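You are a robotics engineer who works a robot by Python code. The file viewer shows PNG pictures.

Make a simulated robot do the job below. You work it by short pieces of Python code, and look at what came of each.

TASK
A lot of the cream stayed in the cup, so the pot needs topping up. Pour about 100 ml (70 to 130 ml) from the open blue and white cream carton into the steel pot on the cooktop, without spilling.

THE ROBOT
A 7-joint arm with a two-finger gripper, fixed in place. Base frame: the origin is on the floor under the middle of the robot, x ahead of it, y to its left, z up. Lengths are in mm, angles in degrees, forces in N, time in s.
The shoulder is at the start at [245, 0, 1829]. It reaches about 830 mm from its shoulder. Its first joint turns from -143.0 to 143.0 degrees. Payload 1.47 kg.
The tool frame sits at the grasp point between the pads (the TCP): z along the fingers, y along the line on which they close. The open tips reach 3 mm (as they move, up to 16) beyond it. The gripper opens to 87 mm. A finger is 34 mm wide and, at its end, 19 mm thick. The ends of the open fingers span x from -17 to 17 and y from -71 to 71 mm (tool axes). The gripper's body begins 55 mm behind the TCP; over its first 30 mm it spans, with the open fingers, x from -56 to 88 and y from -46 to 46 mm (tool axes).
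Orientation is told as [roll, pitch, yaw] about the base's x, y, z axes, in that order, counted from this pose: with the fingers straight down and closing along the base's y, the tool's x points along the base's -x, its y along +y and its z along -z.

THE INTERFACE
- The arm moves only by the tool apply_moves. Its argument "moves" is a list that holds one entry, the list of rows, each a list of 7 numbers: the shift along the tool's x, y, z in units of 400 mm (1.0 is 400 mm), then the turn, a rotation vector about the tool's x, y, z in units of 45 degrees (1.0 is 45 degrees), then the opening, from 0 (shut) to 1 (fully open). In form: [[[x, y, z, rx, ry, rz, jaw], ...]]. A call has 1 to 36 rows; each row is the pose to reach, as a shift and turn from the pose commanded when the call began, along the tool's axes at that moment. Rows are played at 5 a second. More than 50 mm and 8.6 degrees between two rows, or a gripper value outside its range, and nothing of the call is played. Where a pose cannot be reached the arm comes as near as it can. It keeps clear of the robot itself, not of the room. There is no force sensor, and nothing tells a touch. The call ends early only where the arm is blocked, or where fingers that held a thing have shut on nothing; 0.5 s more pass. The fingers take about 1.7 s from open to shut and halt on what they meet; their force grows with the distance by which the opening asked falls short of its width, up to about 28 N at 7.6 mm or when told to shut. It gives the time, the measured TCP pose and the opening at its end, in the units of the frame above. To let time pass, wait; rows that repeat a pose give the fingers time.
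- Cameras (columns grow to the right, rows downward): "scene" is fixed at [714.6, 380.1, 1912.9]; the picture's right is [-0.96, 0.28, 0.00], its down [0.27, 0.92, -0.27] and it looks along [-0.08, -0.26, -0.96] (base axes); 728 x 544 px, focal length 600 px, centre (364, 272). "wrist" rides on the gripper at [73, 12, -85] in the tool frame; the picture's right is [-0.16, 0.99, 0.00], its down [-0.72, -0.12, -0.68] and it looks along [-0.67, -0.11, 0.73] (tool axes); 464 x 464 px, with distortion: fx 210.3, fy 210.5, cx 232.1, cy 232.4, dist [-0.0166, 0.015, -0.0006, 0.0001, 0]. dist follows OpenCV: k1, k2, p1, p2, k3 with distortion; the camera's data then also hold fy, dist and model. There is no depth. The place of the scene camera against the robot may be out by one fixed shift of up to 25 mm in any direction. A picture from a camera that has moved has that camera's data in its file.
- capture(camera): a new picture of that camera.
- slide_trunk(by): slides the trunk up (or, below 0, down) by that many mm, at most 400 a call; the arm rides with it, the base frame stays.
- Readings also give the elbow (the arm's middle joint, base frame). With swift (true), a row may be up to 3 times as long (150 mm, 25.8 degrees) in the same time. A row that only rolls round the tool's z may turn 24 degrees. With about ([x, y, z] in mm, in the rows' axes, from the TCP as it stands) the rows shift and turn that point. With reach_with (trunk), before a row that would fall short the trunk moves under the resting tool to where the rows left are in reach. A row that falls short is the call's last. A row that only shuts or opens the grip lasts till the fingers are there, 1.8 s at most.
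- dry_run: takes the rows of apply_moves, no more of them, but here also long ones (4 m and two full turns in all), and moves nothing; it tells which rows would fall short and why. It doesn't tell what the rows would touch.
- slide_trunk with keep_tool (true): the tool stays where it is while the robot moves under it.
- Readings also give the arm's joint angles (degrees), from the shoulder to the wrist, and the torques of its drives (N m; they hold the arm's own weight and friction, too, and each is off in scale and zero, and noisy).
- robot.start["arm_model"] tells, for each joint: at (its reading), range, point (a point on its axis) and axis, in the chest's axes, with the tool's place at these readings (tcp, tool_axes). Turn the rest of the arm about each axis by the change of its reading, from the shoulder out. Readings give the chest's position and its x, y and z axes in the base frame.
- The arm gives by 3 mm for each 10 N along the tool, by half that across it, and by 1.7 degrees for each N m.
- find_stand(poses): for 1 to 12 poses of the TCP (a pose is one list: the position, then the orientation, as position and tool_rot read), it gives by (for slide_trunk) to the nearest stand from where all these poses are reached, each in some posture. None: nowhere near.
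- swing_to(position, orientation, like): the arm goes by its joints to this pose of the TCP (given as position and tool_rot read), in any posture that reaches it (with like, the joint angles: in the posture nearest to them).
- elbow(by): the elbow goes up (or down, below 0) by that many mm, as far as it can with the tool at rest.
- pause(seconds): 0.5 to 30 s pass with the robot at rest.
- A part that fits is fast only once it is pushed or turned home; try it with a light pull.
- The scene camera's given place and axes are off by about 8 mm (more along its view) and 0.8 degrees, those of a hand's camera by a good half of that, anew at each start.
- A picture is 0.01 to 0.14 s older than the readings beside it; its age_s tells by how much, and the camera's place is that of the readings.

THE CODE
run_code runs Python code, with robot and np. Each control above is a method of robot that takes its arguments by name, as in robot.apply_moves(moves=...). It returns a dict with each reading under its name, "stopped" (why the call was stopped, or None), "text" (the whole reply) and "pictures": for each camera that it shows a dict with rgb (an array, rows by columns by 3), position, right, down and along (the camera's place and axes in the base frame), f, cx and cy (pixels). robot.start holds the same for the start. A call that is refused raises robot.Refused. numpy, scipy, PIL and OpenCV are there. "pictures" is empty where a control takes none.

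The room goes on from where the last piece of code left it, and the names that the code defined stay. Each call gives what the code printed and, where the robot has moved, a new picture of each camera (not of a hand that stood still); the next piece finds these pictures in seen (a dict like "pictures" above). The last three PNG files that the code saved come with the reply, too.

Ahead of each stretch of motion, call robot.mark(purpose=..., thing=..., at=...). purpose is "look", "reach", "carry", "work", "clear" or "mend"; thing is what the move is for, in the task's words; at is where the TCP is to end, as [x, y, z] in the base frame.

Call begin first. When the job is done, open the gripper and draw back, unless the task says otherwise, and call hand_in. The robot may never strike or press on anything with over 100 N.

Request:
begin()

```text
The code runs in /workdir/runs/start0.
time_s: 0.0
position: [406.5, -31.6, 1263.8]
tool_rot: [0.0, 0.0, -0.1]
opening: 87.0
joint angles: [17.7, -7.2, 24.3, 36.0, 46.5, -35.3, 21.4]
joint torques: [0.15, 3.74, 0.44, 2.22, 0.0, -0.02, 0.0]
elbow: [255.3, -91.1, 1474.5]
trunk travel left (down, up): [-1119.0, 121.0]
chest position: [-0.6, 0.1, 1742.2]
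chest axes: [[1.0, -0.0002, 0.0], [0.0002, 1.0, 0.0], [0.0, 0.0, 1.0]]
at 0 s; pictures: scene, wrist
```

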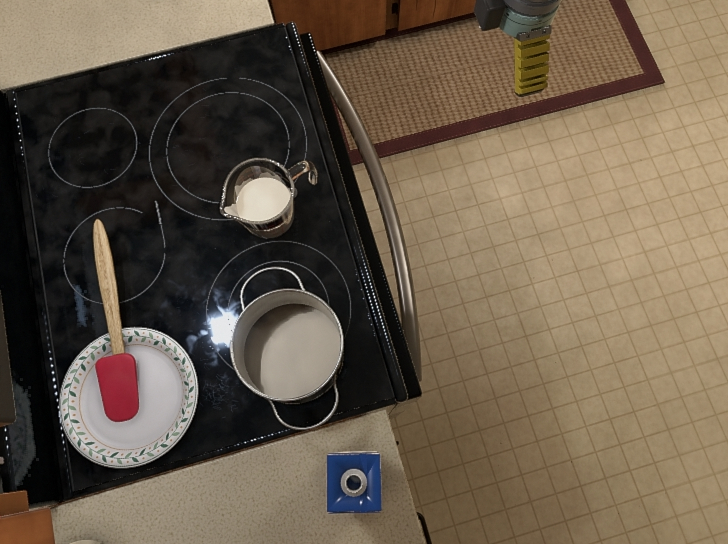

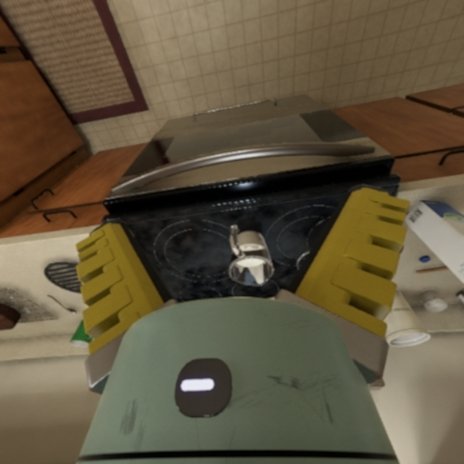

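```python
import numpy as np, cv2
from PIL import Image
s=robot.start
for k,v in s.items():
    if k!='pictures': print(k, v)
for c,p in s['pictures'].items():
    print(c,{k:v for k,v in p.items() if k!='rgb'})
sc=s['pictures']['scene']['rgb']; wr=s['pictures']['wrist']['rgb']
Image.fromarray(sc).save('sc0.png')
Image.fromarray(sc[240:544,200:460]).resize((1040,1216),Image.BICUBIC).save('a.png')
Image.fromarray(sc[440:530,310:400]).resize((1080,1080),Image.BICUBIC).save('b.png')
Image.fromarray(wr[150:380,300:464]).resize((820,1150),Image.BICUBIC).save('c.png')
```

```text
stopped None
text time_s: 0.0
position: [406.5, -31.6, 1263.8]
tool_rot: [0.0, 0.0, -0.1]
opening: 87.0
joint angles: [17.7, -7.2, 24.3, 36.0, 46.5, -35.3, 21.4]
joint torques: [0.15, 3.74, 0.44, 2.22, 0.0, -0.02, 0.0]
elbow: [255.3, -91.1, 1474.5]
trunk travel left (down, up): [-1119.0, 121.0]
chest position: [-0.6, 0.1, 1742.2]
chest axes: [[1.0, -0.0002, 0.0], [0.0002, 1.0, 0.0], [0.0, 0.0, 1.0]]
time_s 0.0
position [406.5, -31.6, 1263.8]
tool_rot [0.0, 0.0, -0.1]
opening 87.0
joint angles [17.7, -7.2, 24.3, 36.0, 46.5, -35.3, 21.4]
joint torques [0.15, 3.74, 0.44, 2.22, 0.0, -0.02, 0.0]
elbow [255.3, -91.1, 1474.5]
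trunk travel left (down, up) [-1119.0, 121.0]
chest position [-0.6, 0.1, 1742.2]
chest axes [[1.0, -0.0002, 0.0], [0.0002, 1.0, 0.0], [0.0, 0.0, 1.0]]
arm_model {'at': [17.74, -7.24, 24.34, 35.96, 46.53, -35.34, 21.41], 'range': [[-141.0, 141.0], [-24.0, 37.0], [-36.0, 36.0], [-17.0, 37.0], [-164.0, 164.0], [-39.0, 39.0], [-172.0, 172.0]], 'point': [[245.0, 0.0, 85.0], [228.2, 5.4, -92.1], [190.6, -2.9, -175.5], [254.8, -90.6, -271.0], [296.8, -74.2, -258.0], [406.6, -31.3, -298.5], [406.6, -31.3, -358.5]], 'axis': [[0.0, 0.0, -1.0], [-0.9142, -2.8573, 0.0], [-1.7697, 0.5662, 0.74], [0.254, -2.854, 2.7911], [0.8949, 0.3502, 0.2767], [1.0929, -2.7939, 0.0018], [0.0007, -0.0004, -1.0]], 'slides': [False, False, False, False, False, False, False], 'tcp': [406.7, -31.3, -480.9], 'tool_axes': [[-1.0, 0.0009, -0.0007], [0.0009, 1.0, -0.0004], [0.0007, -0.0004, -1.0]]}
scene {'position': array([ 714.6,  380.1, 1912.9]), 'right': array([-0.9595,  0.2819,  0.    ]), 'down': array([ 0.2712,  0.9233, -0.272 ]), 'along': array([-0.0767, -0.2609, -0.9623]), 'f': 599.5, 'cx': 364.0, 'cy': 272.0, 'age_s': 0.046}
wrist {'position': array([ 333.3,  -19.2, 1348.1]), 'right': array([ 0.1583,  0.9874, -0.0014]), 'down': array([ 0.7239, -0.1151,  0.6803]), 'along': array([ 0.6715, -0.1087, -0.733 ]), 'f': 210.3, 'cx': 232.1, 'cy': 232.4, 'fy': 210.5, 'dist': array([-0.0166,  0.015 , -0.0006,  0.0001,  0.    ]), 'model': 'radial', 'age_s': 0.032}
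at 0 s; pictures: a.png, b.png, c.png
```

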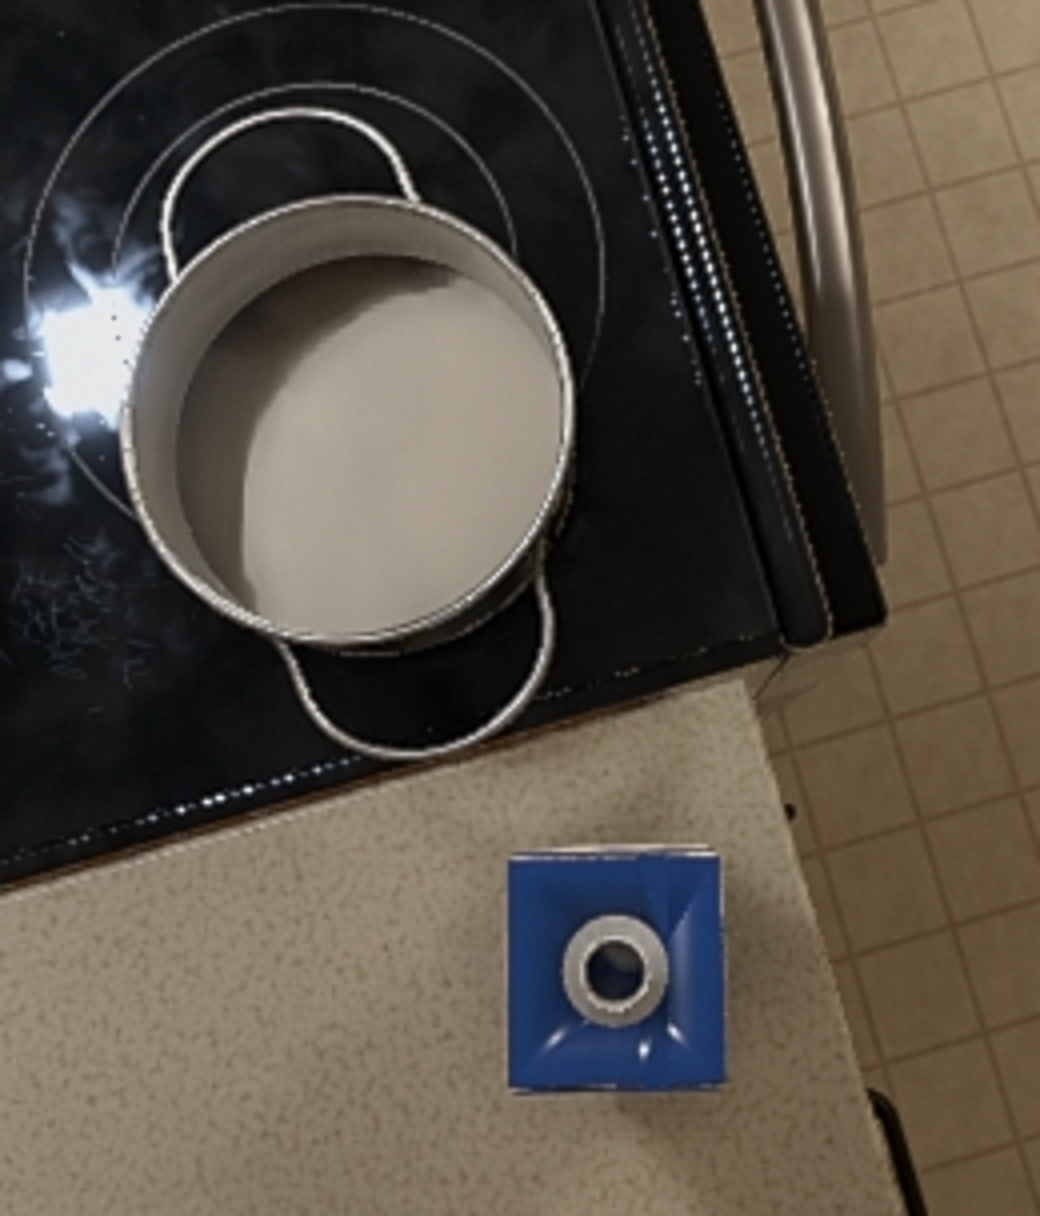

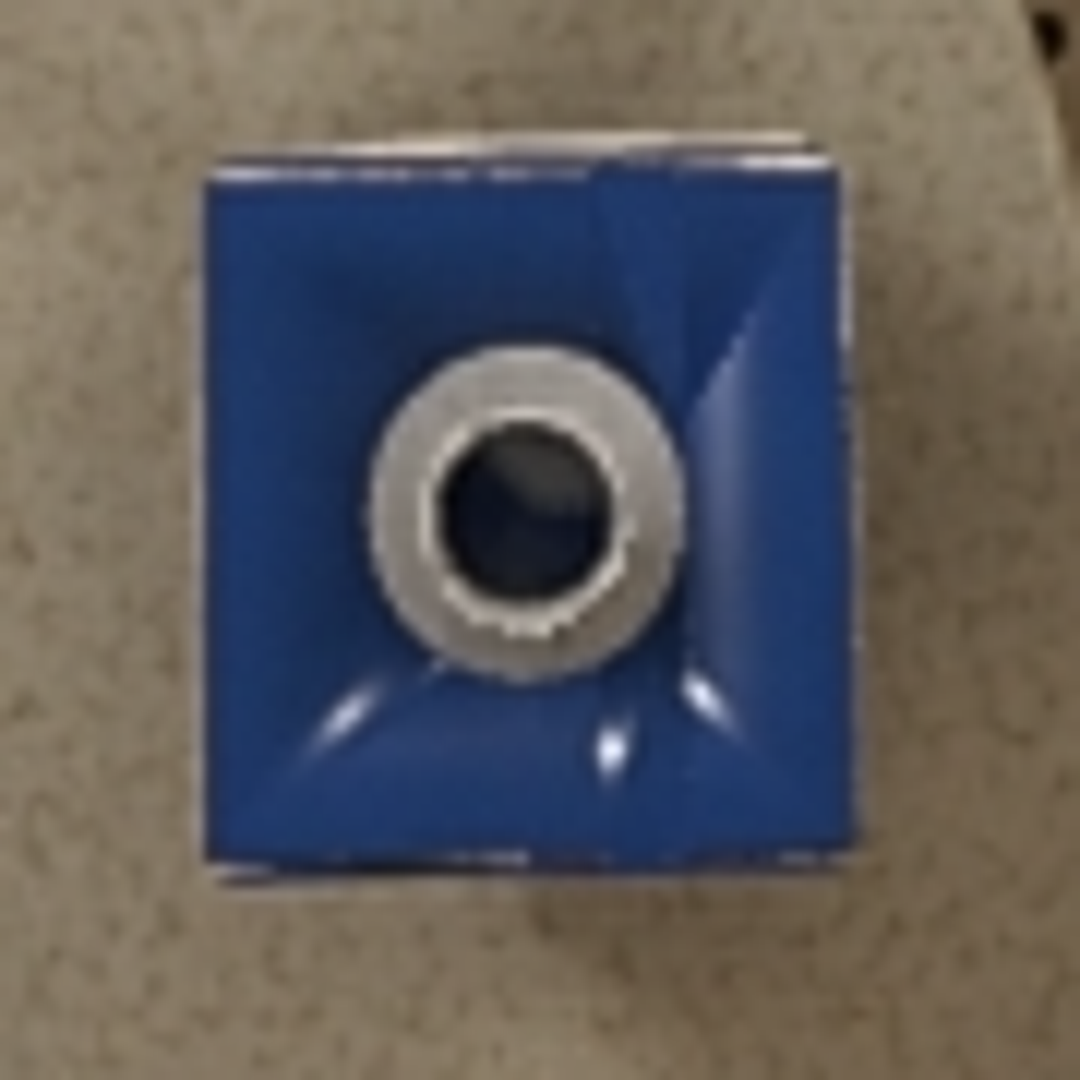

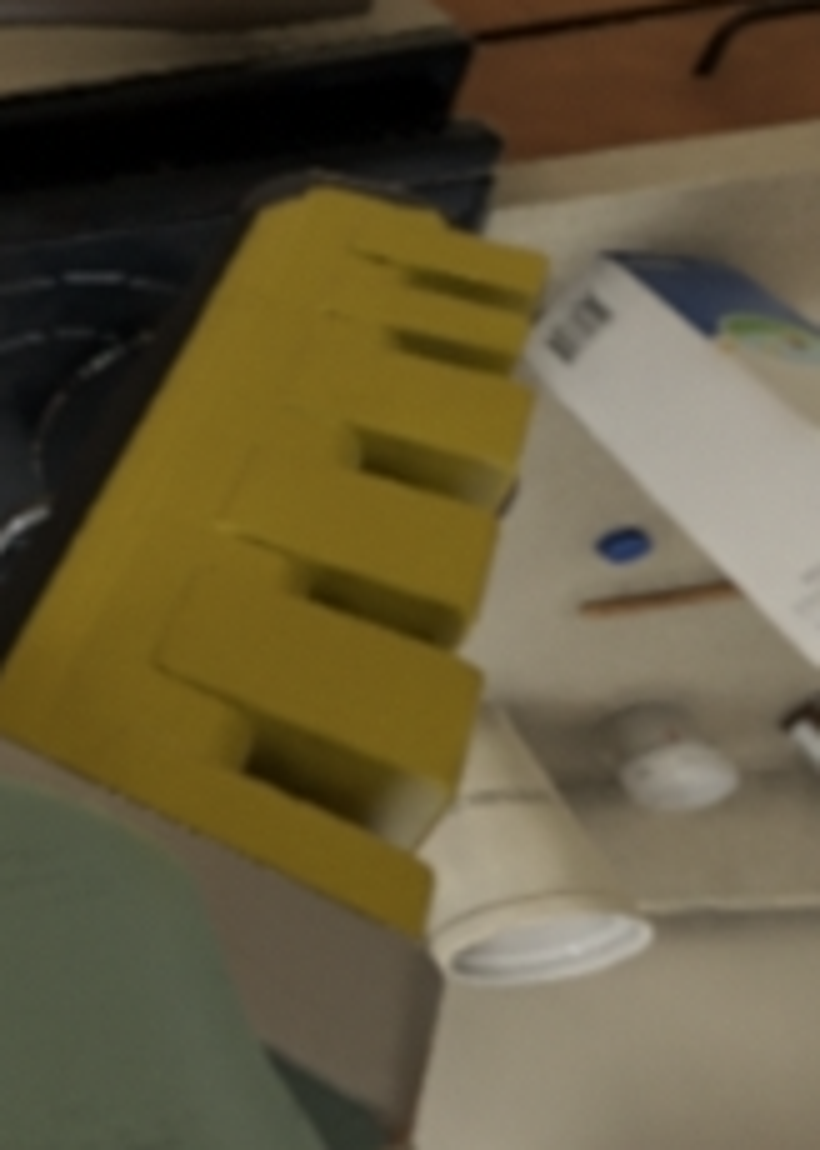

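```python
from scipy.spatial.transform import Rotation as Rot
def ray(p,u,v):
    if 'dist' in p:
        K=np.array([[p['f'],0,p['cx']],[0,p['fy'],p['cy']],[0,0,1]])
        x,y=cv2.undistortPoints(np.array([[[u,v]]],float),K,np.array(p['dist']))[0,0]
    else: x,y=(u-p['cx'])/p['f'],(v-p['cy'])/p['f']
    d=x*np.array(p['right'])+y*np.array(p['down'])+np.array(p['along'])
    return np.array(p['position'],float),d/np.linalg.norm(d)
def onz(p,u,v,z):
    o,d=ray(p,u,v); return o+d*(z-o[2])/d[2]
def proj(p,P):
    P=np.atleast_2d(np.array(P,float))-p['position']
    c=np.stack([P@p['right'],P@p['down'],P@p['along']],1)
    x,y=c[:,0]/c[:,2],c[:,1]/c[:,2]
    if 'dist' in p:
        k1,k2,p1,p2,k3=p['dist']; r2=x*x+y*y; f=1+k1*r2+k2*r2**2+k3*r2**3
        x,y=x*f+2*p1*x*y+p2*(r2+2*x*x), y*f+p1*(r2+2*y*y)+2*p2*x*y
        return np.stack([x*p['f']+p['cx'],y*p['fy']+p['cy']],1)
    return np.stack([x*p['f']+p['cx'],y*p['f']+p['cy']],1)
def tri(obs):
    A=np.zeros((3,3));b=np.zeros(3);rs=[]
    for p,u,v in obs:
        o,d=ray(p,u,v);M=np.eye(3)-np.outer(d,d);A+=M;b+=M@o;rs.append((o,M))
    X=np.linalg.solve(A,b); return X,[round(float(np.linalg.norm(M@(X-o))),1) for o,M in rs]
def crop(img,x0,y0,x1,y1,k,name,grid=10,gain=1.0):
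    a=np.clip(img[y0:y1,x0:x1].astype(float)*gain,0,255).astype(np.uint8)
    a=cv2.resize(a,None,fx=k,fy=k,interpolation=cv2.INTER_CUBIC)
    if grid:
        for x in range((x0//grid+1)*grid,x1,grid):
            X=int((x-x0+.5)*k); cv2.line(a,(X,0),(X,8),(255,255,0),1); cv2.putText(a,str(x),(X-14,22),0,.4,(255,255,0),1)
            for y in range((y0//grid+1)*grid,y1,grid):
                cv2.circle(a,(X,int((y-y0+.5)*k)),1,(255,0,0),-1)
        for y in range((y0//grid+1)*grid,y1,grid):
            Y=int((y-y0+.5)*k); cv2.line(a,(0,Y),(8,Y),(255,255,0),1); cv2.putText(a,str(y),(10,Y+4),0,.4,(255,255,0),1)
    Image.fromarray(a).save(name); return a
S0=s['pictures']['scene'];W0=s['pictures']['wrist']
crop(wr,340,140,464,300,8,'a.png',gain=1.4)
crop(wr,80,150,300,310,5,'b.png',gain=1.8)
crop(sc,200,0,440,260,4,'c.png',grid=20,gain=1.5)
```

```text
at 0 s; pictures: a.png, b.png, c.png
```

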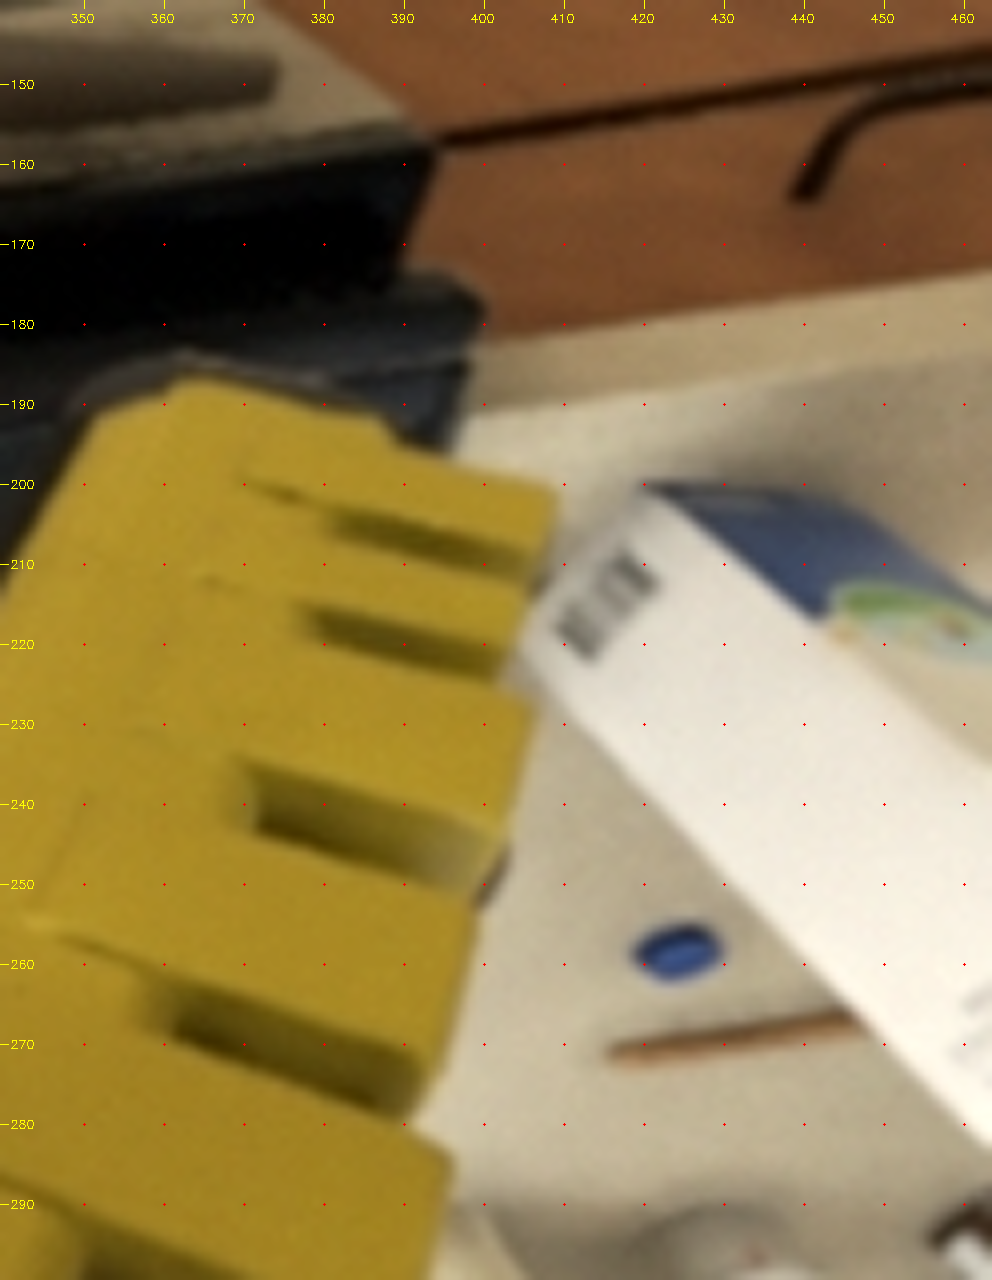

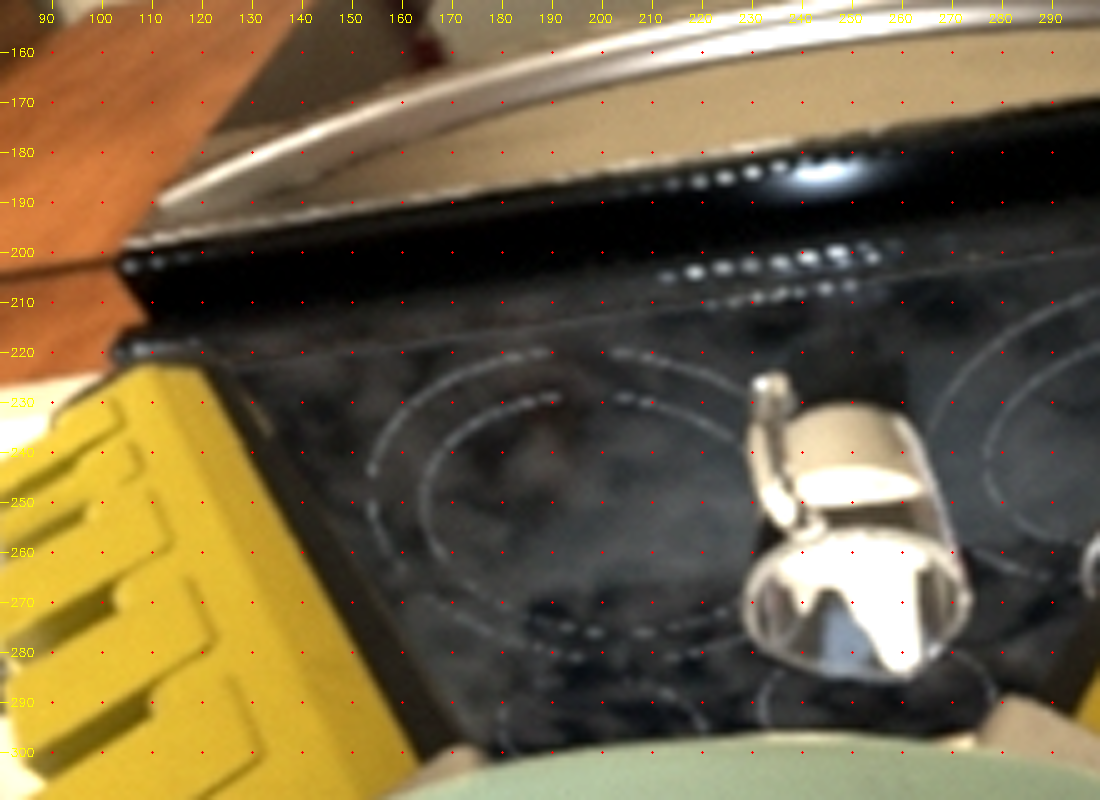

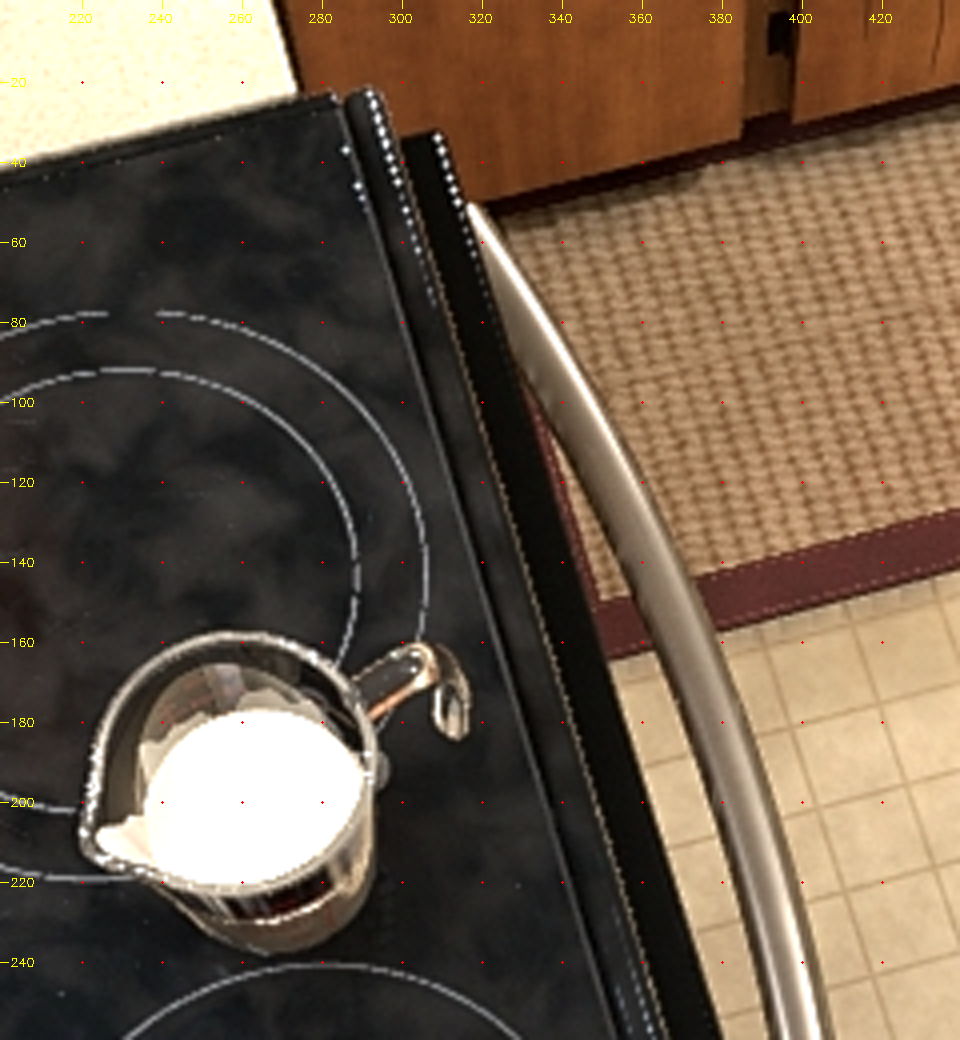

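```python
for n,w,c in [('doorR',(394,158),(421,395.5)),('doorL',(102.5,202),(310,32.5)),('topR',(400,178),(407,401)),('topL',(102,219),(293,22)),('spout',(260,285),(221,212)),('hend',(233.5,225),(313,183)),('rug',(147,112),(664,82))]:
    print(n,tri([(W0,*w),(S0,*c)]))
for z in (900,910,920,930):
    print(z,'carton base',onz(W0,419.5,200,z).round(),onz(W0,441,201,z).round(),onz(W0,402,222,z).round(), 'counter edge',onz(W0,400,191.5,z).round(),onz(W0,460,184,z).round(),onz(S0,386,410,z).round(),onz(S0,426,543,z).round())
    print('   ring',onz(W0,154,248,z).round(),onz(W0,197,220,z).round(),onz(W0,203,281,z).round(), onz(S0,210,79,z).round(),onz(S0,304,125,z).round(),onz(S0,151,170,z).round())
cs=[(326.7,454.2),(379.5,453.2),(380.8,511.5),(326.7,511.7)]
for z in (1080,1100,1120,1140):
    P=np.array([onz(S0,*c,z) for c in cs]); print(z,P.mean(0).round(1),np.linalg.norm(P-np.roll(P,1,0),axis=1).round(1), [round(np.degrees(np.arctan2(*(P[i]-P[i-1])[[1,0]])),1) for i in range(4)])
```

```text
doorR (array([601.02467234, 332.44846469, 857.90308399]), [3.3, 3.3])
doorL (array([ 595.46269273, -411.5524452 ,  883.05669444]), [1.0, 1.0])
topR (array([631.38006781, 335.33171613, 899.10516653]), [4.5, 4.5])
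topL (array([ 625.40421713, -415.55486699,  918.38493491]), [0.2, 0.2])
spout (array([ 833.95648028,  -21.30873926, 1024.5029146 ]), [1.8, 1.8])
hend (array([678.50873423, -68.44202059, 941.45875857]), [3.8, 3.8])
rug (array([ 317.46423267,   64.21406167, 1388.76937187]), [62.8, 62.8])
900 carton base [708. 404. 900.] [720. 458. 900.] [779. 388. 900.] counter edge [673. 345. 900.] [674. 477. 900.] [666. 343. 900.] [665. 553. 900.]
   ring [ 771. -338.  900.] [ 683. -174.  900.] [ 969. -231.  900.] [ 810. -350.  900.] [ 661. -203.  900.] [ 956. -193.  900.]
910 carton base [700. 394. 910.] [711. 448. 910.] [770. 379. 910.] counter edge [666. 337. 910.] [667. 466. 910.] [666. 343. 910.] [665. 552. 910.]
   ring [ 761. -331.  910.] [ 675. -170.  910.] [ 955. -226.  910.] [ 809. -343.  910.] [ 662. -197.  910.] [ 953. -187.  910.]
920 carton base [691. 385. 920.] [703. 437. 920.] [760. 370. 920.] counter edge [658. 329. 920.] [659. 454. 920.] [667. 343. 920.] [666. 550. 920.]
   ring [ 752. -324.  920.] [ 667. -167.  920.] [ 941. -222.  920.] [ 808. -336.  920.] [ 662. -191.  920.] [ 951. -182.  920.]
930 carton base [683. 375. 930.] [694. 426. 930.] [750. 361. 930.] counter edge [651. 321. 930.] [651. 443. 930.] [667. 344. 930.] [666. 548. 930.]
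   ring [ 742. -316.  930.] [ 659. -164.  930.] [ 927. -217.  930.] [ 807. -328.  930.] [ 663. -186.  930.] [ 949. -176.  930.]
1080 [ 742.4  425.8 1080. ] [71.4 70.2 72.4 70.2] [np.float64(-105.4), np.float64(164.7), np.float64(74.6), np.float64(-16.2)]
1100 [ 741.8  424.7 1100. ] [69.7 68.5 70.7 68.5] [np.float64(-105.4), np.float64(164.7), np.float64(74.6), np.float64(-16.2)]
1120 [ 741.1  423.6 1120. ] [68.  66.9 68.9 66.8] [np.float64(-105.4), np.float64(164.7), np.float64(74.6), np.float64(-16.2)]
1140 [ 740.4  422.5 1140. ] [66.2 65.2 67.2 65.1] [np.float64(-105.4), np.float64(164.7), np.float64(74.6), np.float64(-16.2)]
at 0 s; pictures: none, as the robot has not moved
```

```python
R0=np.diag([-1.,1,-1])
def R_of(rpy): return Rot.from_euler('xyz',rpy,degrees=True).as_matrix()@R0
def rpy_of(R): 
    import warnings
    with warnings.catch_warnings():
        warnings.simplefilter('ignore')
        return Rot.from_matrix(R@R0.T).as_euler('xyz',degrees=True)
def Rz(a): return Rot.from_euler('z',a,degrees=True).as_matrix()
def Ry(a): return Rot.from_euler('y',a,degrees=True).as_matrix()
def Rx(a): return Rot.from_euler('x',a,degrees=True).as_matrix()
def Rtool(yaw,tilt,phi): return Rz(yaw)@Rx(tilt)@Ry(-(90-phi))@R0
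def pose(P,R): return [float(x) for x in list(P)+list(rpy_of(R))]
print(Rtool(-15.7,0,15).round(2))
for phi in (0,10,20,30):
    g=[pose((742,422,1020),Rtool(-15.7,0,phi)),pose((636,452,1040),Rtool(-15.7,0,phi))]
    p=[pose((740,300,1040),Rtool(45,t,phi)) for t in (40,70)]+[pose((740,300,1080),Rtool(45,100,phi))]
    print(phi,robot.find_stand(poses=g)['text'],'|',robot.find_stand(poses=p)['text'],'|',robot.find_stand(poses=g+p)['text'])
crop(sc,220,255,360,440,7,'a.png',gain=1.5)
```

```text
[[-0.25  0.27  0.93]
 [ 0.07  0.96 -0.26]
 [-0.97  0.   -0.26]]
0 by: None | by: -500.0 | by: None
10 by: None | by: -500.0 | by: None
20 by: None | by: -500.0 | by: None
30 by: None | by: -600.0 | by: None
at 0 s; pictures: scene, wrist, a.png
```

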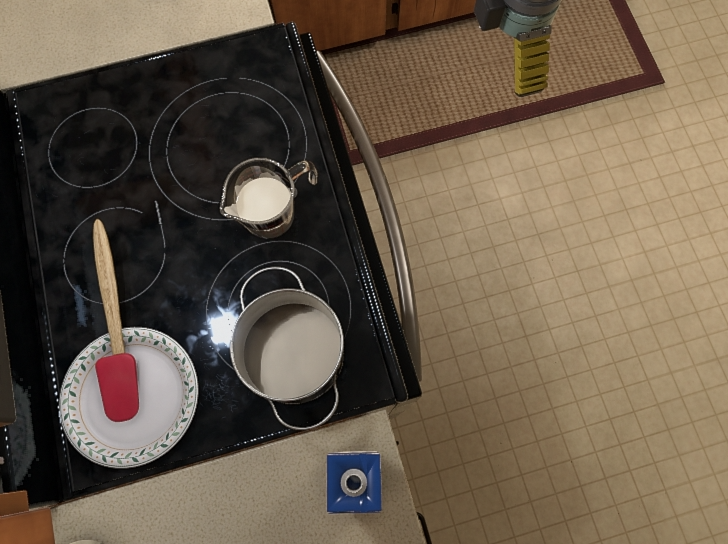

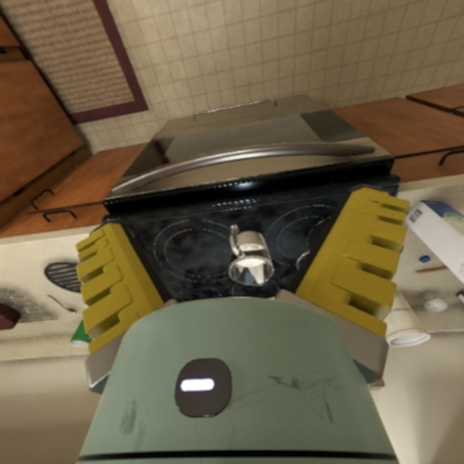

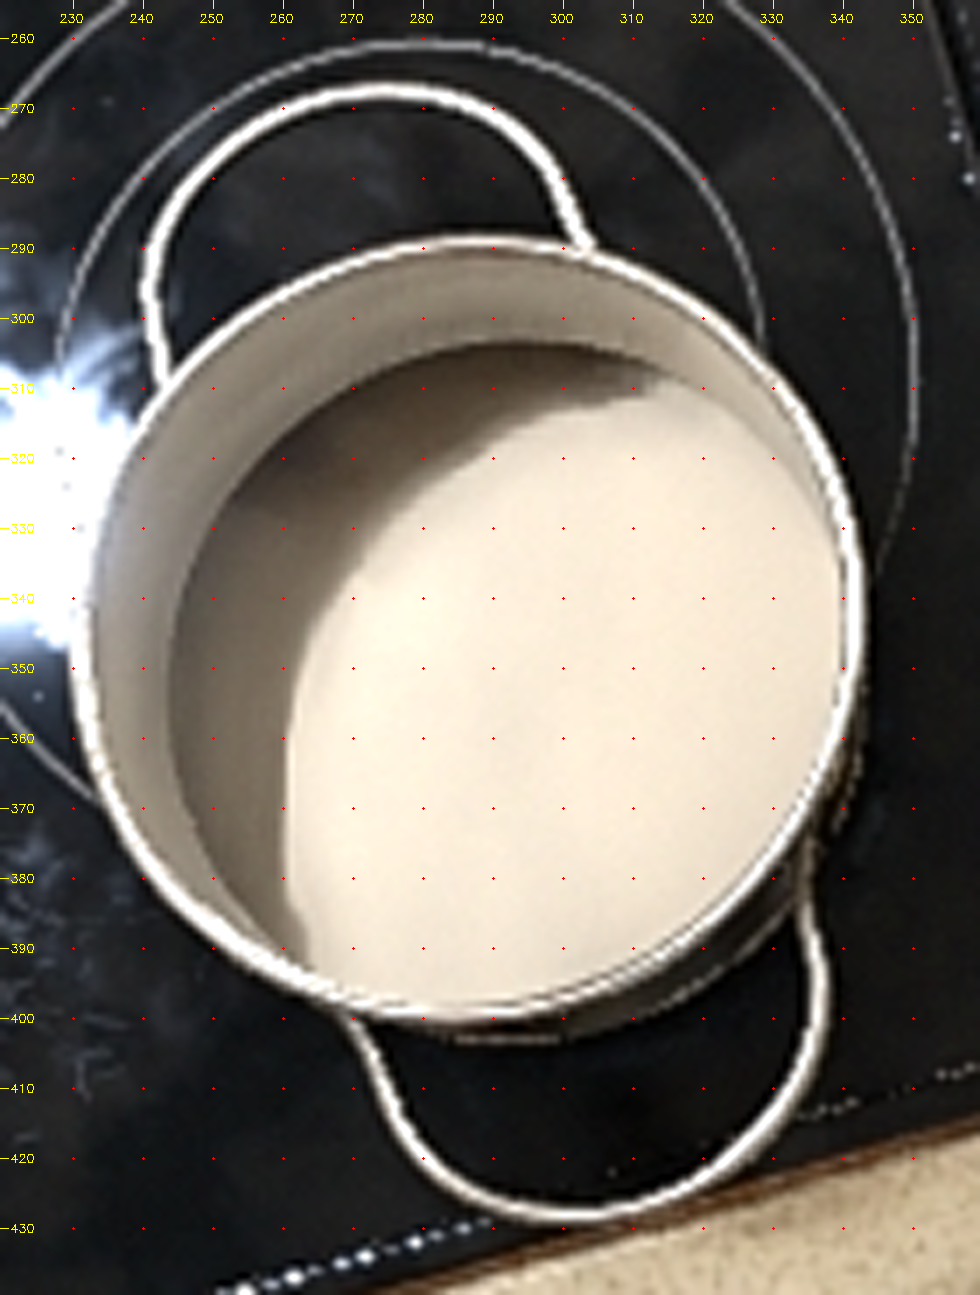

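```python
from scipy.optimize import least_squares
AM=s['arm_model']; AT=np.array(AM['at']); RG=np.array(AM['range']); PT=np.array(AM['point']); AX=np.array(AM['axis'])
MUL=np.linalg.norm(AX,axis=1); print(MUL)
def rodr(v):
    return cv2.Rodrigues(np.array(v,float))[0]
def fk(q,cz=1742.2,full=False):
    R=np.eye(3);t=np.array([-0.6,0.1,cz]);pts=[];axs=[];Ts=[]
    for i in range(7):
        pts.append(R@PT[i]+t);axs.append(R@AX[i])
        Ri=rodr(AX[i]*np.radians(q[i]-AT[i]))
        t=t+R@(PT[i]-Ri@PT[i]);R=R@Ri;Ts.append((R,t))
    P=R@np.array(AM['tcp'])+t;Rt=R@np.array(AM['tool_axes']).T
    if full: return P,Rt,np.array(pts),np.array(axs),Ts
    return P,Rt
print(fk(np.zeros(7),full=True)[2].round(), fk(np.zeros(7),full=True)[3].round(2), fk(np.zeros(7))[0])
def ik(P,R,cz,q0,w=0.02):
    def f(q):
        p,r=fk(q,cz)
        return np.r_[p-P,300*cv2.Rodrigues(r@R.T)[0].ravel(),w*(q-q0)*MUL]
    r=least_squares(f,np.clip(q0,RG[:,0]+.01,RG[:,1]-.01),bounds=(RG[:,0],RG[:,1]))
    return r.x,np.linalg.norm(r.fun[:6])
for yaw in (-15.7,74.3):
  for phi in (0,15,30,45):
    R=Rtool(yaw,0,phi);P=np.array([742,422,1020.])
    print(yaw,phi,robot.find_stand(poses=[pose(P,R)])['text'],robot.find_stand(poses=[pose(P-R[:,2]*90,R)])['text'])
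    for cz in (1242,1042,900):
        q,e=ik(P,R,cz,AT); print('   ',cz,q.round(),round(e,1))
```

```text
[1.         2.99998749 2.00000513 4.0000089  1.00002447 3.00005181
 1.00000032]
[[ 244.    0. 1827.]
 [ 227.    0. 1650.]
 [ 227.  -19. 1560.]
 [ 344.  -19. 1475.]
 [ 344.  -19. 1428.]
 [ 272.  -19. 1326.]
 [ 272.  -19. 1266.]] [[ 0.  0. -1.]
 [-0. -3.  0.]
 [-2.  0. -0.]
 [-0. -4.  0.]
 [-0. -0. -1.]
 [ 0. -3.  0.]
 [-0. -0. -1.]] [ 271.98092718  -19.26414618 1143.7785567 ]
-15.7 0 by: None by: None
    1242 [-65.  15.  -3.   8. -96. -23. 105.] 203.9
    1042 [-65.  21.  -2.   8. -92. -23.  83.] 195.1
    900 [-66.  25.  -2.   9. -89. -22.  69.] 224.2
-15.7 15 by: None by: None
    1242 [-67.  16.   0.  11. -72. -22.  87.] 198.7
    1042 [-67.  22.  -0.  11. -72. -24.  68.] 201.7
    900 [-67.  27.  -1.  11. -72. -24.  57.] 238.2
-15.7 30 by: None by: None
    1242 [-67.  17.   3.  13. -50. -23.  73.] 198.4
    1042 [-66.  23.   2.  12. -54. -26.  59.] 212.8
    900 [-67.  28.   1.  12. -58. -27.  50.] 256.0
-15.7 45 by: None by: None
    1242 [-64.  18.   5.  14. -33. -25.  65.] 204.1
    1042 [-64.  24.   3.  14. -39. -29.  54.] 228.1
    900 [-65.  28.   2.  13. -44. -30.  47.] 276.7
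74.3 0 by: -700.0 by: -600.0
    1242 [ -47.   14.   16.    4.  132.  -18. -120.] 158.8
    1042 [-45.  21.  17.   7. 104. -17. -86.] 151.0
    900 [-44.  26.  15.  10.  76. -17. -53.] 183.9
74.3 15 by: -700.0 by: -500.0
    1242 [-46.  16.  18.   6. 105. -16. -95.] 157.5
    1042 [-42.  23.  14.  12.  66. -18. -51.] 159.8
    900 [-44.  27.  13.  13.  54. -20. -36.] 198.9
74.3 30 by: -600.0 by: -500.0
    1242 [-41.  17.  12.  13.  57. -18. -52.] 162.3
    1042 [-43.  24.  12.  13.  47. -22. -38.] 175.6
    900 [-45.  28.  12.  13.  41. -24. -30.] 220.9
74.3 45 by: None by: -500.0
    1242 [-43.  18.  10.  14.  38. -21. -40.] 175.0
    1042 [-45.  25.  11.  14.  34. -26. -33.] 198.4
    900 [-47.  29.  11.  14.  31. -28. -28.] 248.2
at 0 s; pictures: scene, wrist
```

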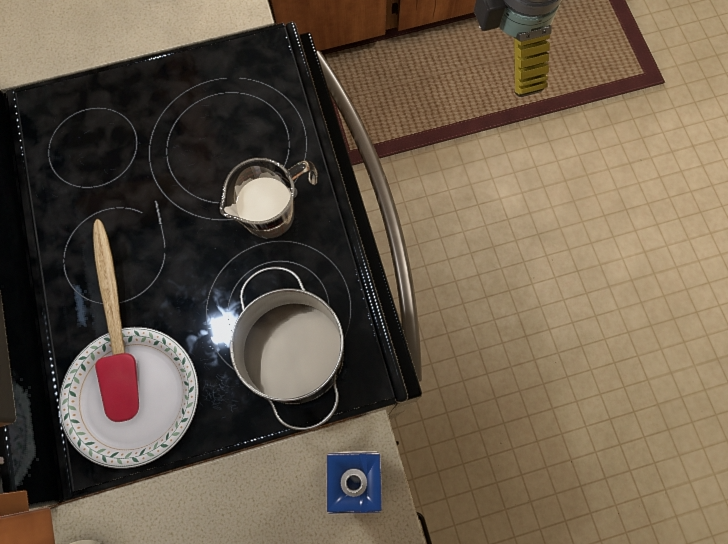

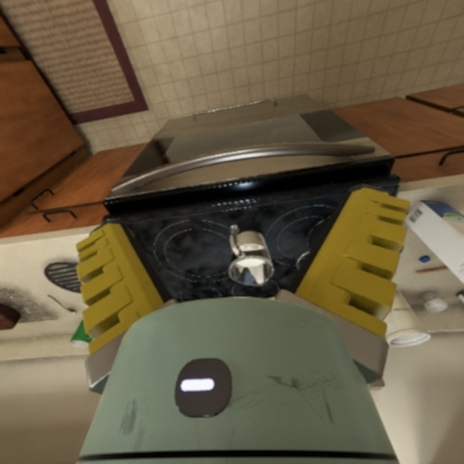

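```python
CH=[(0,(0,0,-1),0),(1,(0,-1,0),85),(1,(0,-1,0),47),(1,(0,-1,0),47),(2,(-1,0,0),47),(2,(-1,0,0),47),(3,(0,-1,0),47),(3,(0,-1,0),47),(3,(0,-1,0),47),(3,(0,-1,0),47),(4,(0,0,-1),47),(5,(0,-1,0),48.3),(5,(0,-1,0),47),(5,(0,-1,0),47),(6,(0,0,-1),60)]
RT0=np.eye(3)
def fk(q,cz=1742.2,full=False):
    R=np.eye(3);p=np.array([244.4,0.1,cz+85]);pts=[];axs=[]
    for j,a,d in CH:
        p=p+R@np.array([0,0,-d]);pts.append(p);axs.append(R@np.array(a,float))
        R=R@rodr(np.array(a)*np.radians(q[j]))
    P=p+R@np.array([0,0,-122.4])
    if full: return P,R@RT0,np.array(pts),np.array(axs)
    return P,R@RT0
P,R,pts,axs=fk(AT,0,True); print(pts.round(1),P); print((R.T@np.array(AM['tool_axes']).T).round(3))
RT0=(R.T@np.array(AM['tool_axes']).T).round()
for yaw in (-15.7,74.3):
  for phi in (0,15,30):
    R=Rtool(yaw,0,phi);P=np.array([742,422,1020.])
    print(yaw,phi)
    for cz in (1242,1142,1092,1042,942):
        q,e=ik(P,R,cz,np.array([-40,20,0,10,0,0,0.])); print('   ',cz,q.round(),round(e,1))
```

```text
[[ 2.444e+02  1.000e-01  8.500e+01]
 [ 2.444e+02  1.000e-01  0.000e+00]
 [ 2.388e+02  1.900e+00 -4.660e+01]
 [ 2.276e+02  5.500e+00 -9.210e+01]
 [ 2.110e+02  1.080e+01 -1.358e+02]
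 [ 1.900e+02 -2.800e+00 -1.756e+02]
 [ 1.683e+02 -3.300e+01 -2.044e+02]
 [ 1.752e+02 -6.510e+01 -2.380e+02]
 [ 2.080e+02 -8.710e+01 -2.634e+02]
 [ 2.542e+02 -9.060e+01 -2.711e+02]
 [ 2.963e+02 -7.410e+01 -2.581e+02]
 [ 3.395e+02 -5.720e+01 -2.448e+02]
 [ 3.808e+02 -4.100e+01 -2.603e+02]
 [ 4.062e+02 -3.110e+01 -2.986e+02]
 [ 4.062e+02 -3.110e+01 -3.586e+02]] [ 406.34670401  -31.11922082 -480.97501311]
[[-1.  0. -0.]
 [ 0.  1. -0.]
 [ 0. -0. -1.]]
-15.7 0
    1242 [-57.  26.  -2.  -2.  84.  24. -69.] 69.7
    1142 [-57.  30.  -2.  -2. -93. -24. 101.] 49.3
    1092 [-58.  31.  -2.  -2. -91. -24.  96.] 44.5
    1042 [-58.  33.  -2.  -2. -89. -24.  90.] 43.4
    942 [-57.  37.  -2.  -3. -86. -24.  79.] 52.6
-15.7 15
    1242 [-56.  28.  -2.  -2. -79. -23. 100.] 59.0
    1142 [-57.  31.  -2.  -2. -75. -24.  90.] 46.1
    1092 [-57.  33.  -2.  -2. -73. -24.  84.] 45.3
    1042 [-57.  35.  -2.  -2. -72. -25.  79.] 48.2
    942 [-57.  37.  -2.   0. -69. -26.  65.] 66.1
-15.7 30
    1242 [-55.  29.  -2.  -1. -61. -22.  88.] 56.1
    1142 [-55.  33.  -2.  -1. -58. -25.  78.] 50.5
    1092 [-55.  35.  -2.  -1. -56. -25.  74.] 53.4
    1042 [-55.  37.  -2.  -1. -56. -26.  69.] 60.0
    942 [-55.  37.  -2.   3. -55. -29.  55.] 86.9
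74.3 0
    1242 [-27.  25.   2.  -3. -70.  18.  60.] 15.5
    1142 [-23.  25.  -1.   5.  87. -16. -87.] 0.1
    1092 [-21.  26.  -2.   7.  78. -17. -73.] 0.1
    1042 [-21.  27.  -3.   7.  72. -17. -64.] 0.1
    942 [-25.  34.   1.   3.  71. -18. -60.] 0.1
74.3 15
    1242 [-28.  27.   2.  -2.  84. -16. -98.] 4.6
    1142 [-21.  27.  -3.   6.  60. -18. -62.] 0.0
    1092 [-21.  28.  -3.   6.  57. -19. -55.] 0.0
    1042 [-23.  31.  -1.   5.  56. -20. -52.] 0.0
    942 [-28.  37.   2.   2.  54. -21. -48.] 14.7
74.3 30
    1242 [-29.  29.   1.  -1.  57. -16. -74.] 7.4
    1142 [-29.  33.   1.  -1.  49. -19. -61.] 1.3
    1092 [-29.  35.   1.  -1.  46. -20. -56.] 4.8
    1042 [-29.  37.   1.  -1.  44. -22. -51.] 12.4
    942 [-30.  37.   2.   4.  39. -26. -36.] 44.5
at 0 s; pictures: none, as the robot has not moved
```

```python
from scipy.ndimage import map_coordinates, gaussian_filter1d
caps=[robot.capture(camera='scene') for i in range(6)]
print(caps[0]['text'])
ims=np.array([c['pictures']['scene']['rgb'] for c in caps]).astype(float)
print(ims.std(0).mean(), ims.mean((1,2,3)))
REF=ims.mean(0)
def radial(img,c,ang,r0,r1,st=0.1):
    r=np.arange(r0,r1,st);a=np.radians(ang)
    return r,map_coordinates(img,[c[1]+r*np.sin(a),c[0]+r*np.cos(a)],order=3)
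G=REF.mean(2)
rim=[]
for a in list(range(-140,170,5)):
    r,v=radial(G,(286.5,344.3),a,52.5,59); i=v.argmax()
    rim.append((286.5+r[i]*np.cos(np.radians(a)),344.3+r[i]*np.sin(np.radians(a))))
def fitc(P):
    f=lambda x:np.hypot(P[:,0]-x[0],P[:,1]-x[1])-x[2]
    r=least_squares(f,[*P.mean(0)[:2],80],loss='soft_l1',f_scale=.3);return r.x.round(2),np.median(abs(f(r.x))).round(2)
liq=[]
for a in range(145,290,3):
    r,v=radial(G,(293.5,353.5),a,47,53.5); i=np.gradient(v).argmax()
    liq.append((293.5+r[i]*np.cos(np.radians(a)),353.5+r[i]*np.sin(np.radians(a))))
for z in (990,1000,1010,1020,1030): print('rim',z,fitc(np.array([onz(S0,*p,z) for p in rim])),onz(S0,303,428,z-15).round(),onz(S0,337,397,z-15).round(),onz(S0,325,420,z-15).round(),onz(S0,274,267,z-15).round())
for z in (912,920,930,940,950): print('liq',z,fitc(np.array([onz(S0,*p,z) for p in liq])))
base=[(285,403.3),(295,403.6),(310,400.5),(320,395.3),(330,386.5),(339,373),(343,358)]
print('base',fitc(np.array([onz(S0,*p,918) for p in base])))
```

```text
taken
0.6627410064766396 [90.87462461 90.87653691 90.87674481 90.87715639 90.87614553 90.87684497]
rim 990 (array([788.67, 205.04,  85.75]), np.float64(0.27)) [798. 335. 975.] [736. 305. 975.] [763. 333. 975.] [778.  76. 975.]
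rim 1000 (array([787.86, 206.94,  84.83]), np.float64(0.26)) [797. 336. 985.] [736. 306. 985.] [762. 334. 985.] [778.  80. 985.]
rim 1010 (array([787.06, 208.84,  83.9 ]), np.float64(0.26)) [796. 336. 995.] [735. 307. 995.] [762. 334. 995.] [777.  83. 995.]
rim 1020 (array([786.26, 210.73,  82.97]), np.float64(0.26)) [ 795.  337. 1005.] [ 735.  308. 1005.] [ 761.  335. 1005.] [ 776.   86. 1005.]
rim 1030 (array([785.46, 212.63,  82.04]), np.float64(0.26)) [ 794.  337. 1015.] [ 735.  309. 1015.] [ 761.  335. 1015.] [ 775.   89. 1015.]
liq 912 (array([787.88, 207.51,  82.65]), np.float64(0.1))
liq 920 (array([787.29, 208.89,  81.99]), np.float64(0.1))
liq 930 (array([786.56, 210.61,  81.16]), np.float64(0.1))
liq 940 (array([785.82, 212.34,  80.34]), np.float64(0.1))
liq 950 (array([785.09, 214.06,  79.51]), np.float64(0.1))
base (array([786.96, 211.32,  82.71]), np.float64(0.11))
at 0 s; pictures: none, as the robot has not moved
```

```python
crop(REF,460,0,630,110,7,'a.png',gain=1.5)
def onplane(p,u,v,P0,n):
    o,d=ray(p,u,v); return o+d*((np.array(P0)-o)@n)/(d@n)
a=Rz(74.3)[:,0]; C0=np.array([742,423,0.])
for uv in [(419.5,200),(442,217.5),(463,236),(402,222),(430,250),(463,282)]:
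    print(uv,onplane(W0,*uv,C0-35*a,a).round())
FL=Rz(180)
for nm,fl,q0,phi in (('B',FL,[-20,25,0,8,-115,18,-62.],12),('C',np.eye(3),[-20,25,0,8,60,-18,-62.],25)):
    q=np.array(q0);print(nm)
    for P,t,cz in [((688,229,1310),0,1742),((688,229,1170),0,1602),((688,229,1170),0,1400),((688,229,1170),0,1202),((740,416,1060),0,1202),((670,240,1100),0,1202),((670,240,1080),50,1202),((680,240,1100),100,1202)]:
        q,e=ik(np.array(P,float),Rtool(74.3,t,phi)@fl,cz,q); print('  ',P,t,cz,q.round(),round(e,1),fk(q,cz,True)[2][7].round())
```

```text
(419.5, 200) [703. 398. 906.]
(442, 217.5) [700. 398. 979.]
(463, 236) [ 702.  398. 1038.]
(402, 222) [769. 379. 910.]
(430, 250) [ 766.  380. 1016.]
(463, 282) [ 763.  381. 1105.]
B
   (688, 229, 1310) 0 1742 [  -5.   17.    2.   -2.  -84.   23. -133.] 16.1 [ 432.    9. 1541.]
   (688, 229, 1170) 0 1602 [  -5.   17.    2.   -2.  -84.   23. -133.] 16.1 [ 432.    9. 1402.]
   (688, 229, 1170) 0 1400 [-20.  11.  17.  18. -81.  24. -65.] 0.0 [ 391.  -15. 1179.]
   (688, 229, 1170) 0 1202 [-22.  20.  23.  20. -82.  28. -33.] 0.0 [ 448.   -8. 1056.]
   (740, 416, 1060) 0 1202 [ -35.   25.    8.    6. -107.   19.  -70.] 0.0 [ 453.  109. 1084.]
   (670, 240, 1100) 0 1202 [-17.  15.  18.  23. -86.  25. -35.] 0.0 [ 420.  -19. 1011.]
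   (670, 240, 1080) 50 1202 [-17.  15.  17.  19. -78.  27.  -3.] 0.0 [ 424.  -11. 1011.]
   (680, 240, 1100) 100 1202 [-18.  16.  15.  16. -70.  27.  36.] 0.0 [ 432.   -3. 1016.]
C
   (688, 229, 1310) 0 1742 [  -4.   15.    1.    4.   75.  -21. -108.] 0.0 [ 418.   11. 1528.]
   (688, 229, 1170) 0 1602 [  -4.   15.    1.    4.   75.  -21. -108.] 0.0 [ 418.   11. 1388.]
   (688, 229, 1170) 0 1400 [-11.  13.   9.  21.  73. -28. -50.] 0.0 [ 406.   -5. 1183.]
   (688, 229, 1170) 0 1202 [-11.  23.  10.  21.  76. -34. -25.] 0.0 [ 473.    4. 1078.]
   (740, 416, 1060) 0 1202 [-30.  28.   3.   5.  52. -21. -57.] 0.1 [ 464.  112. 1114.]
   (670, 240, 1100) 0 1202 [-12.  18.  11.  24.  77. -32. -26.] 0.0 [ 443.   -2. 1029.]
   (670, 240, 1080) 50 1202 [ -9.  20.   8.  16.  88. -34.  -5.] 0.0 [4.570e+02 1.000e+00 1.041e+03]
   (680, 240, 1100) 100 1202 [ -6.  21.   5.  10. 101. -33.  23.] 0.0 [ 465.    2. 1049.]
at 0 s; pictures: a.png
```

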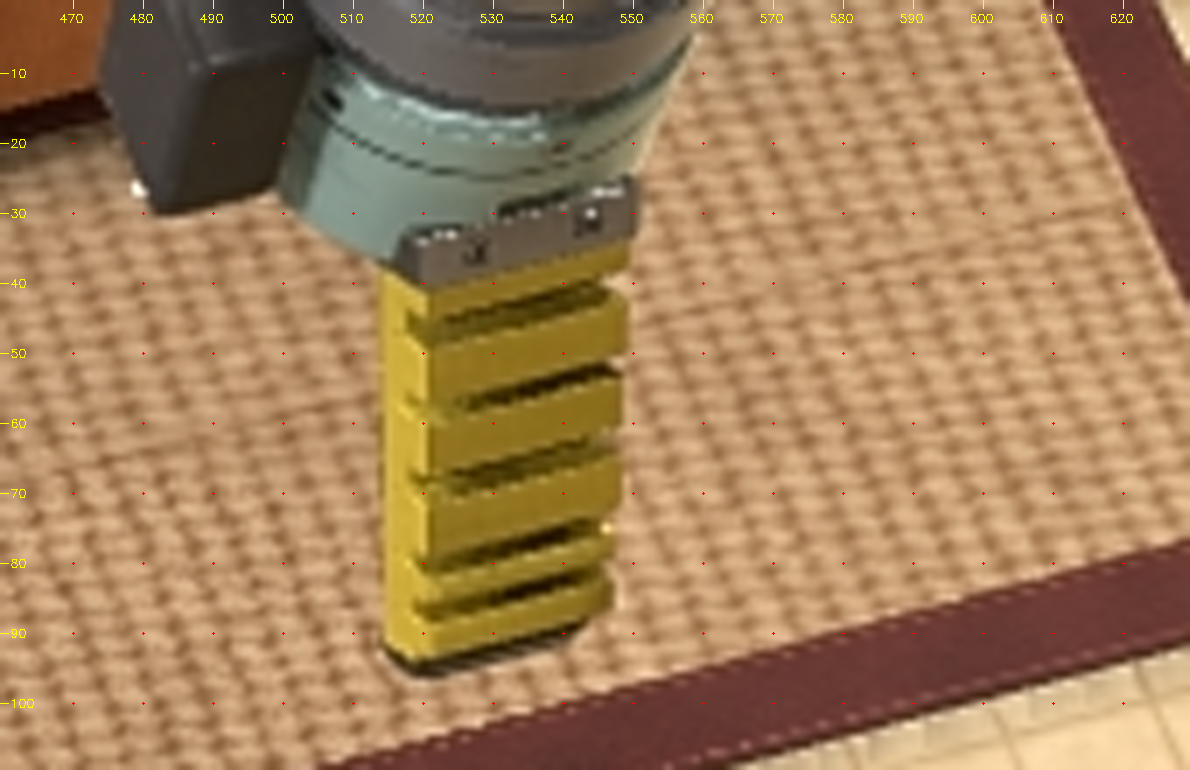

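```python
from scipy.spatial.transform import Slerp
CMD=[np.array(s['position'],float),R_of(s['tool_rot'])]
LOG=[]
def rows_of(path):
    P0,Rc=CMD;rows=[]
    for P,R,j in path:
        rows.append([float(x) for x in np.r_[Rc.T@(np.array(P)-P0)/400,np.degrees(Rot.from_matrix(Rc.T@R).as_rotvec())/45,j]])
    return rows
def steps(path):
    Ps=[CMD[0]]+[p[0] for p in path];Rs=[CMD[1]]+[p[1] for p in path]
    return max(np.linalg.norm(Ps[i+1]-Ps[i]) for i in range(len(path))),max(np.degrees(Rot.from_matrix(Rs[i].T@Rs[i+1]).magnitude()) for i in range(len(path)))
def ease(n): 
    t=np.arange(1,n+1)/n; return 0.5-0.5*np.cos(np.pi*t)
def line(P,R,n,j,frm=None):
    P0,Rc=frm or CMD;sl=Slerp([0,1],Rot.from_matrix([Rc,R]))
    return [(P0+(np.array(P)-P0)*t,sl(min(t,1)).as_matrix(),j) for t in ease(n)]
def go(path,quiet=False,**kw):
    r=robot.apply_moves(moves=[rows_of(path)],**kw)
    CMD[0],CMD[1]=np.array(path[-1][0],float),path[-1][1]
    LOG.append(r)
    if not quiet or r['stopped']: print(r['text'],'\nstopped:',r['stopped'],'\ncmd',CMD[0].round(1),rpy_of(CMD[1]).round(1))
    return r
def dry(path): print(steps(path),robot.dry_run(moves=[rows_of(path)])['text'])
Cc=np.array([741.5,423,0.]);ez=np.array([0,0,1.])
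p1=line(np.array([610,115,1295.]),Rtool(58,0,50),13,1)
p2=line(Cc-200*a+1310*ez,Rtool(74.3,0,24),9,1,frm=p1[-1][:2])
dry(p1+p2)
q=AT
for P,R,j in (p1+p2)[::2]:
    q,e=ik(P,R,1742,q);print(q.round(),round(e,1))
```

```text
(np.float64(30.464379140413467), np.float64(8.381445243135154)) every row is in reach
[ 18.  -7.  24.  36.  47. -35.  21.] 0.0
[ 14.  -7.  24.  36.  48. -34.  18.] 0.0
[  6.  -5.  23.  34.  49. -31.  10.] 0.0
[ -2.  -4.  21.  32.  51. -28.  -4.] 0.0
[ -9.  -1.  19.  28.  54. -25. -22.] 0.0
[-12.   1.  17.  25.  58. -24. -38.] 0.0
[-12.   2.  15.  24.  59. -24. -45.] 0.0
[-12.   3.  14.  23.  60. -23. -50.] 0.0
[-13.   6.  10.  19.  64. -23. -65.] 0.0
[-10.  10.   5.  13.  70. -22. -86.] 0.0
[  -7.   14.    2.    6.   76.  -21. -106.] 0.0
at 0 s; pictures: scene, wrist
```

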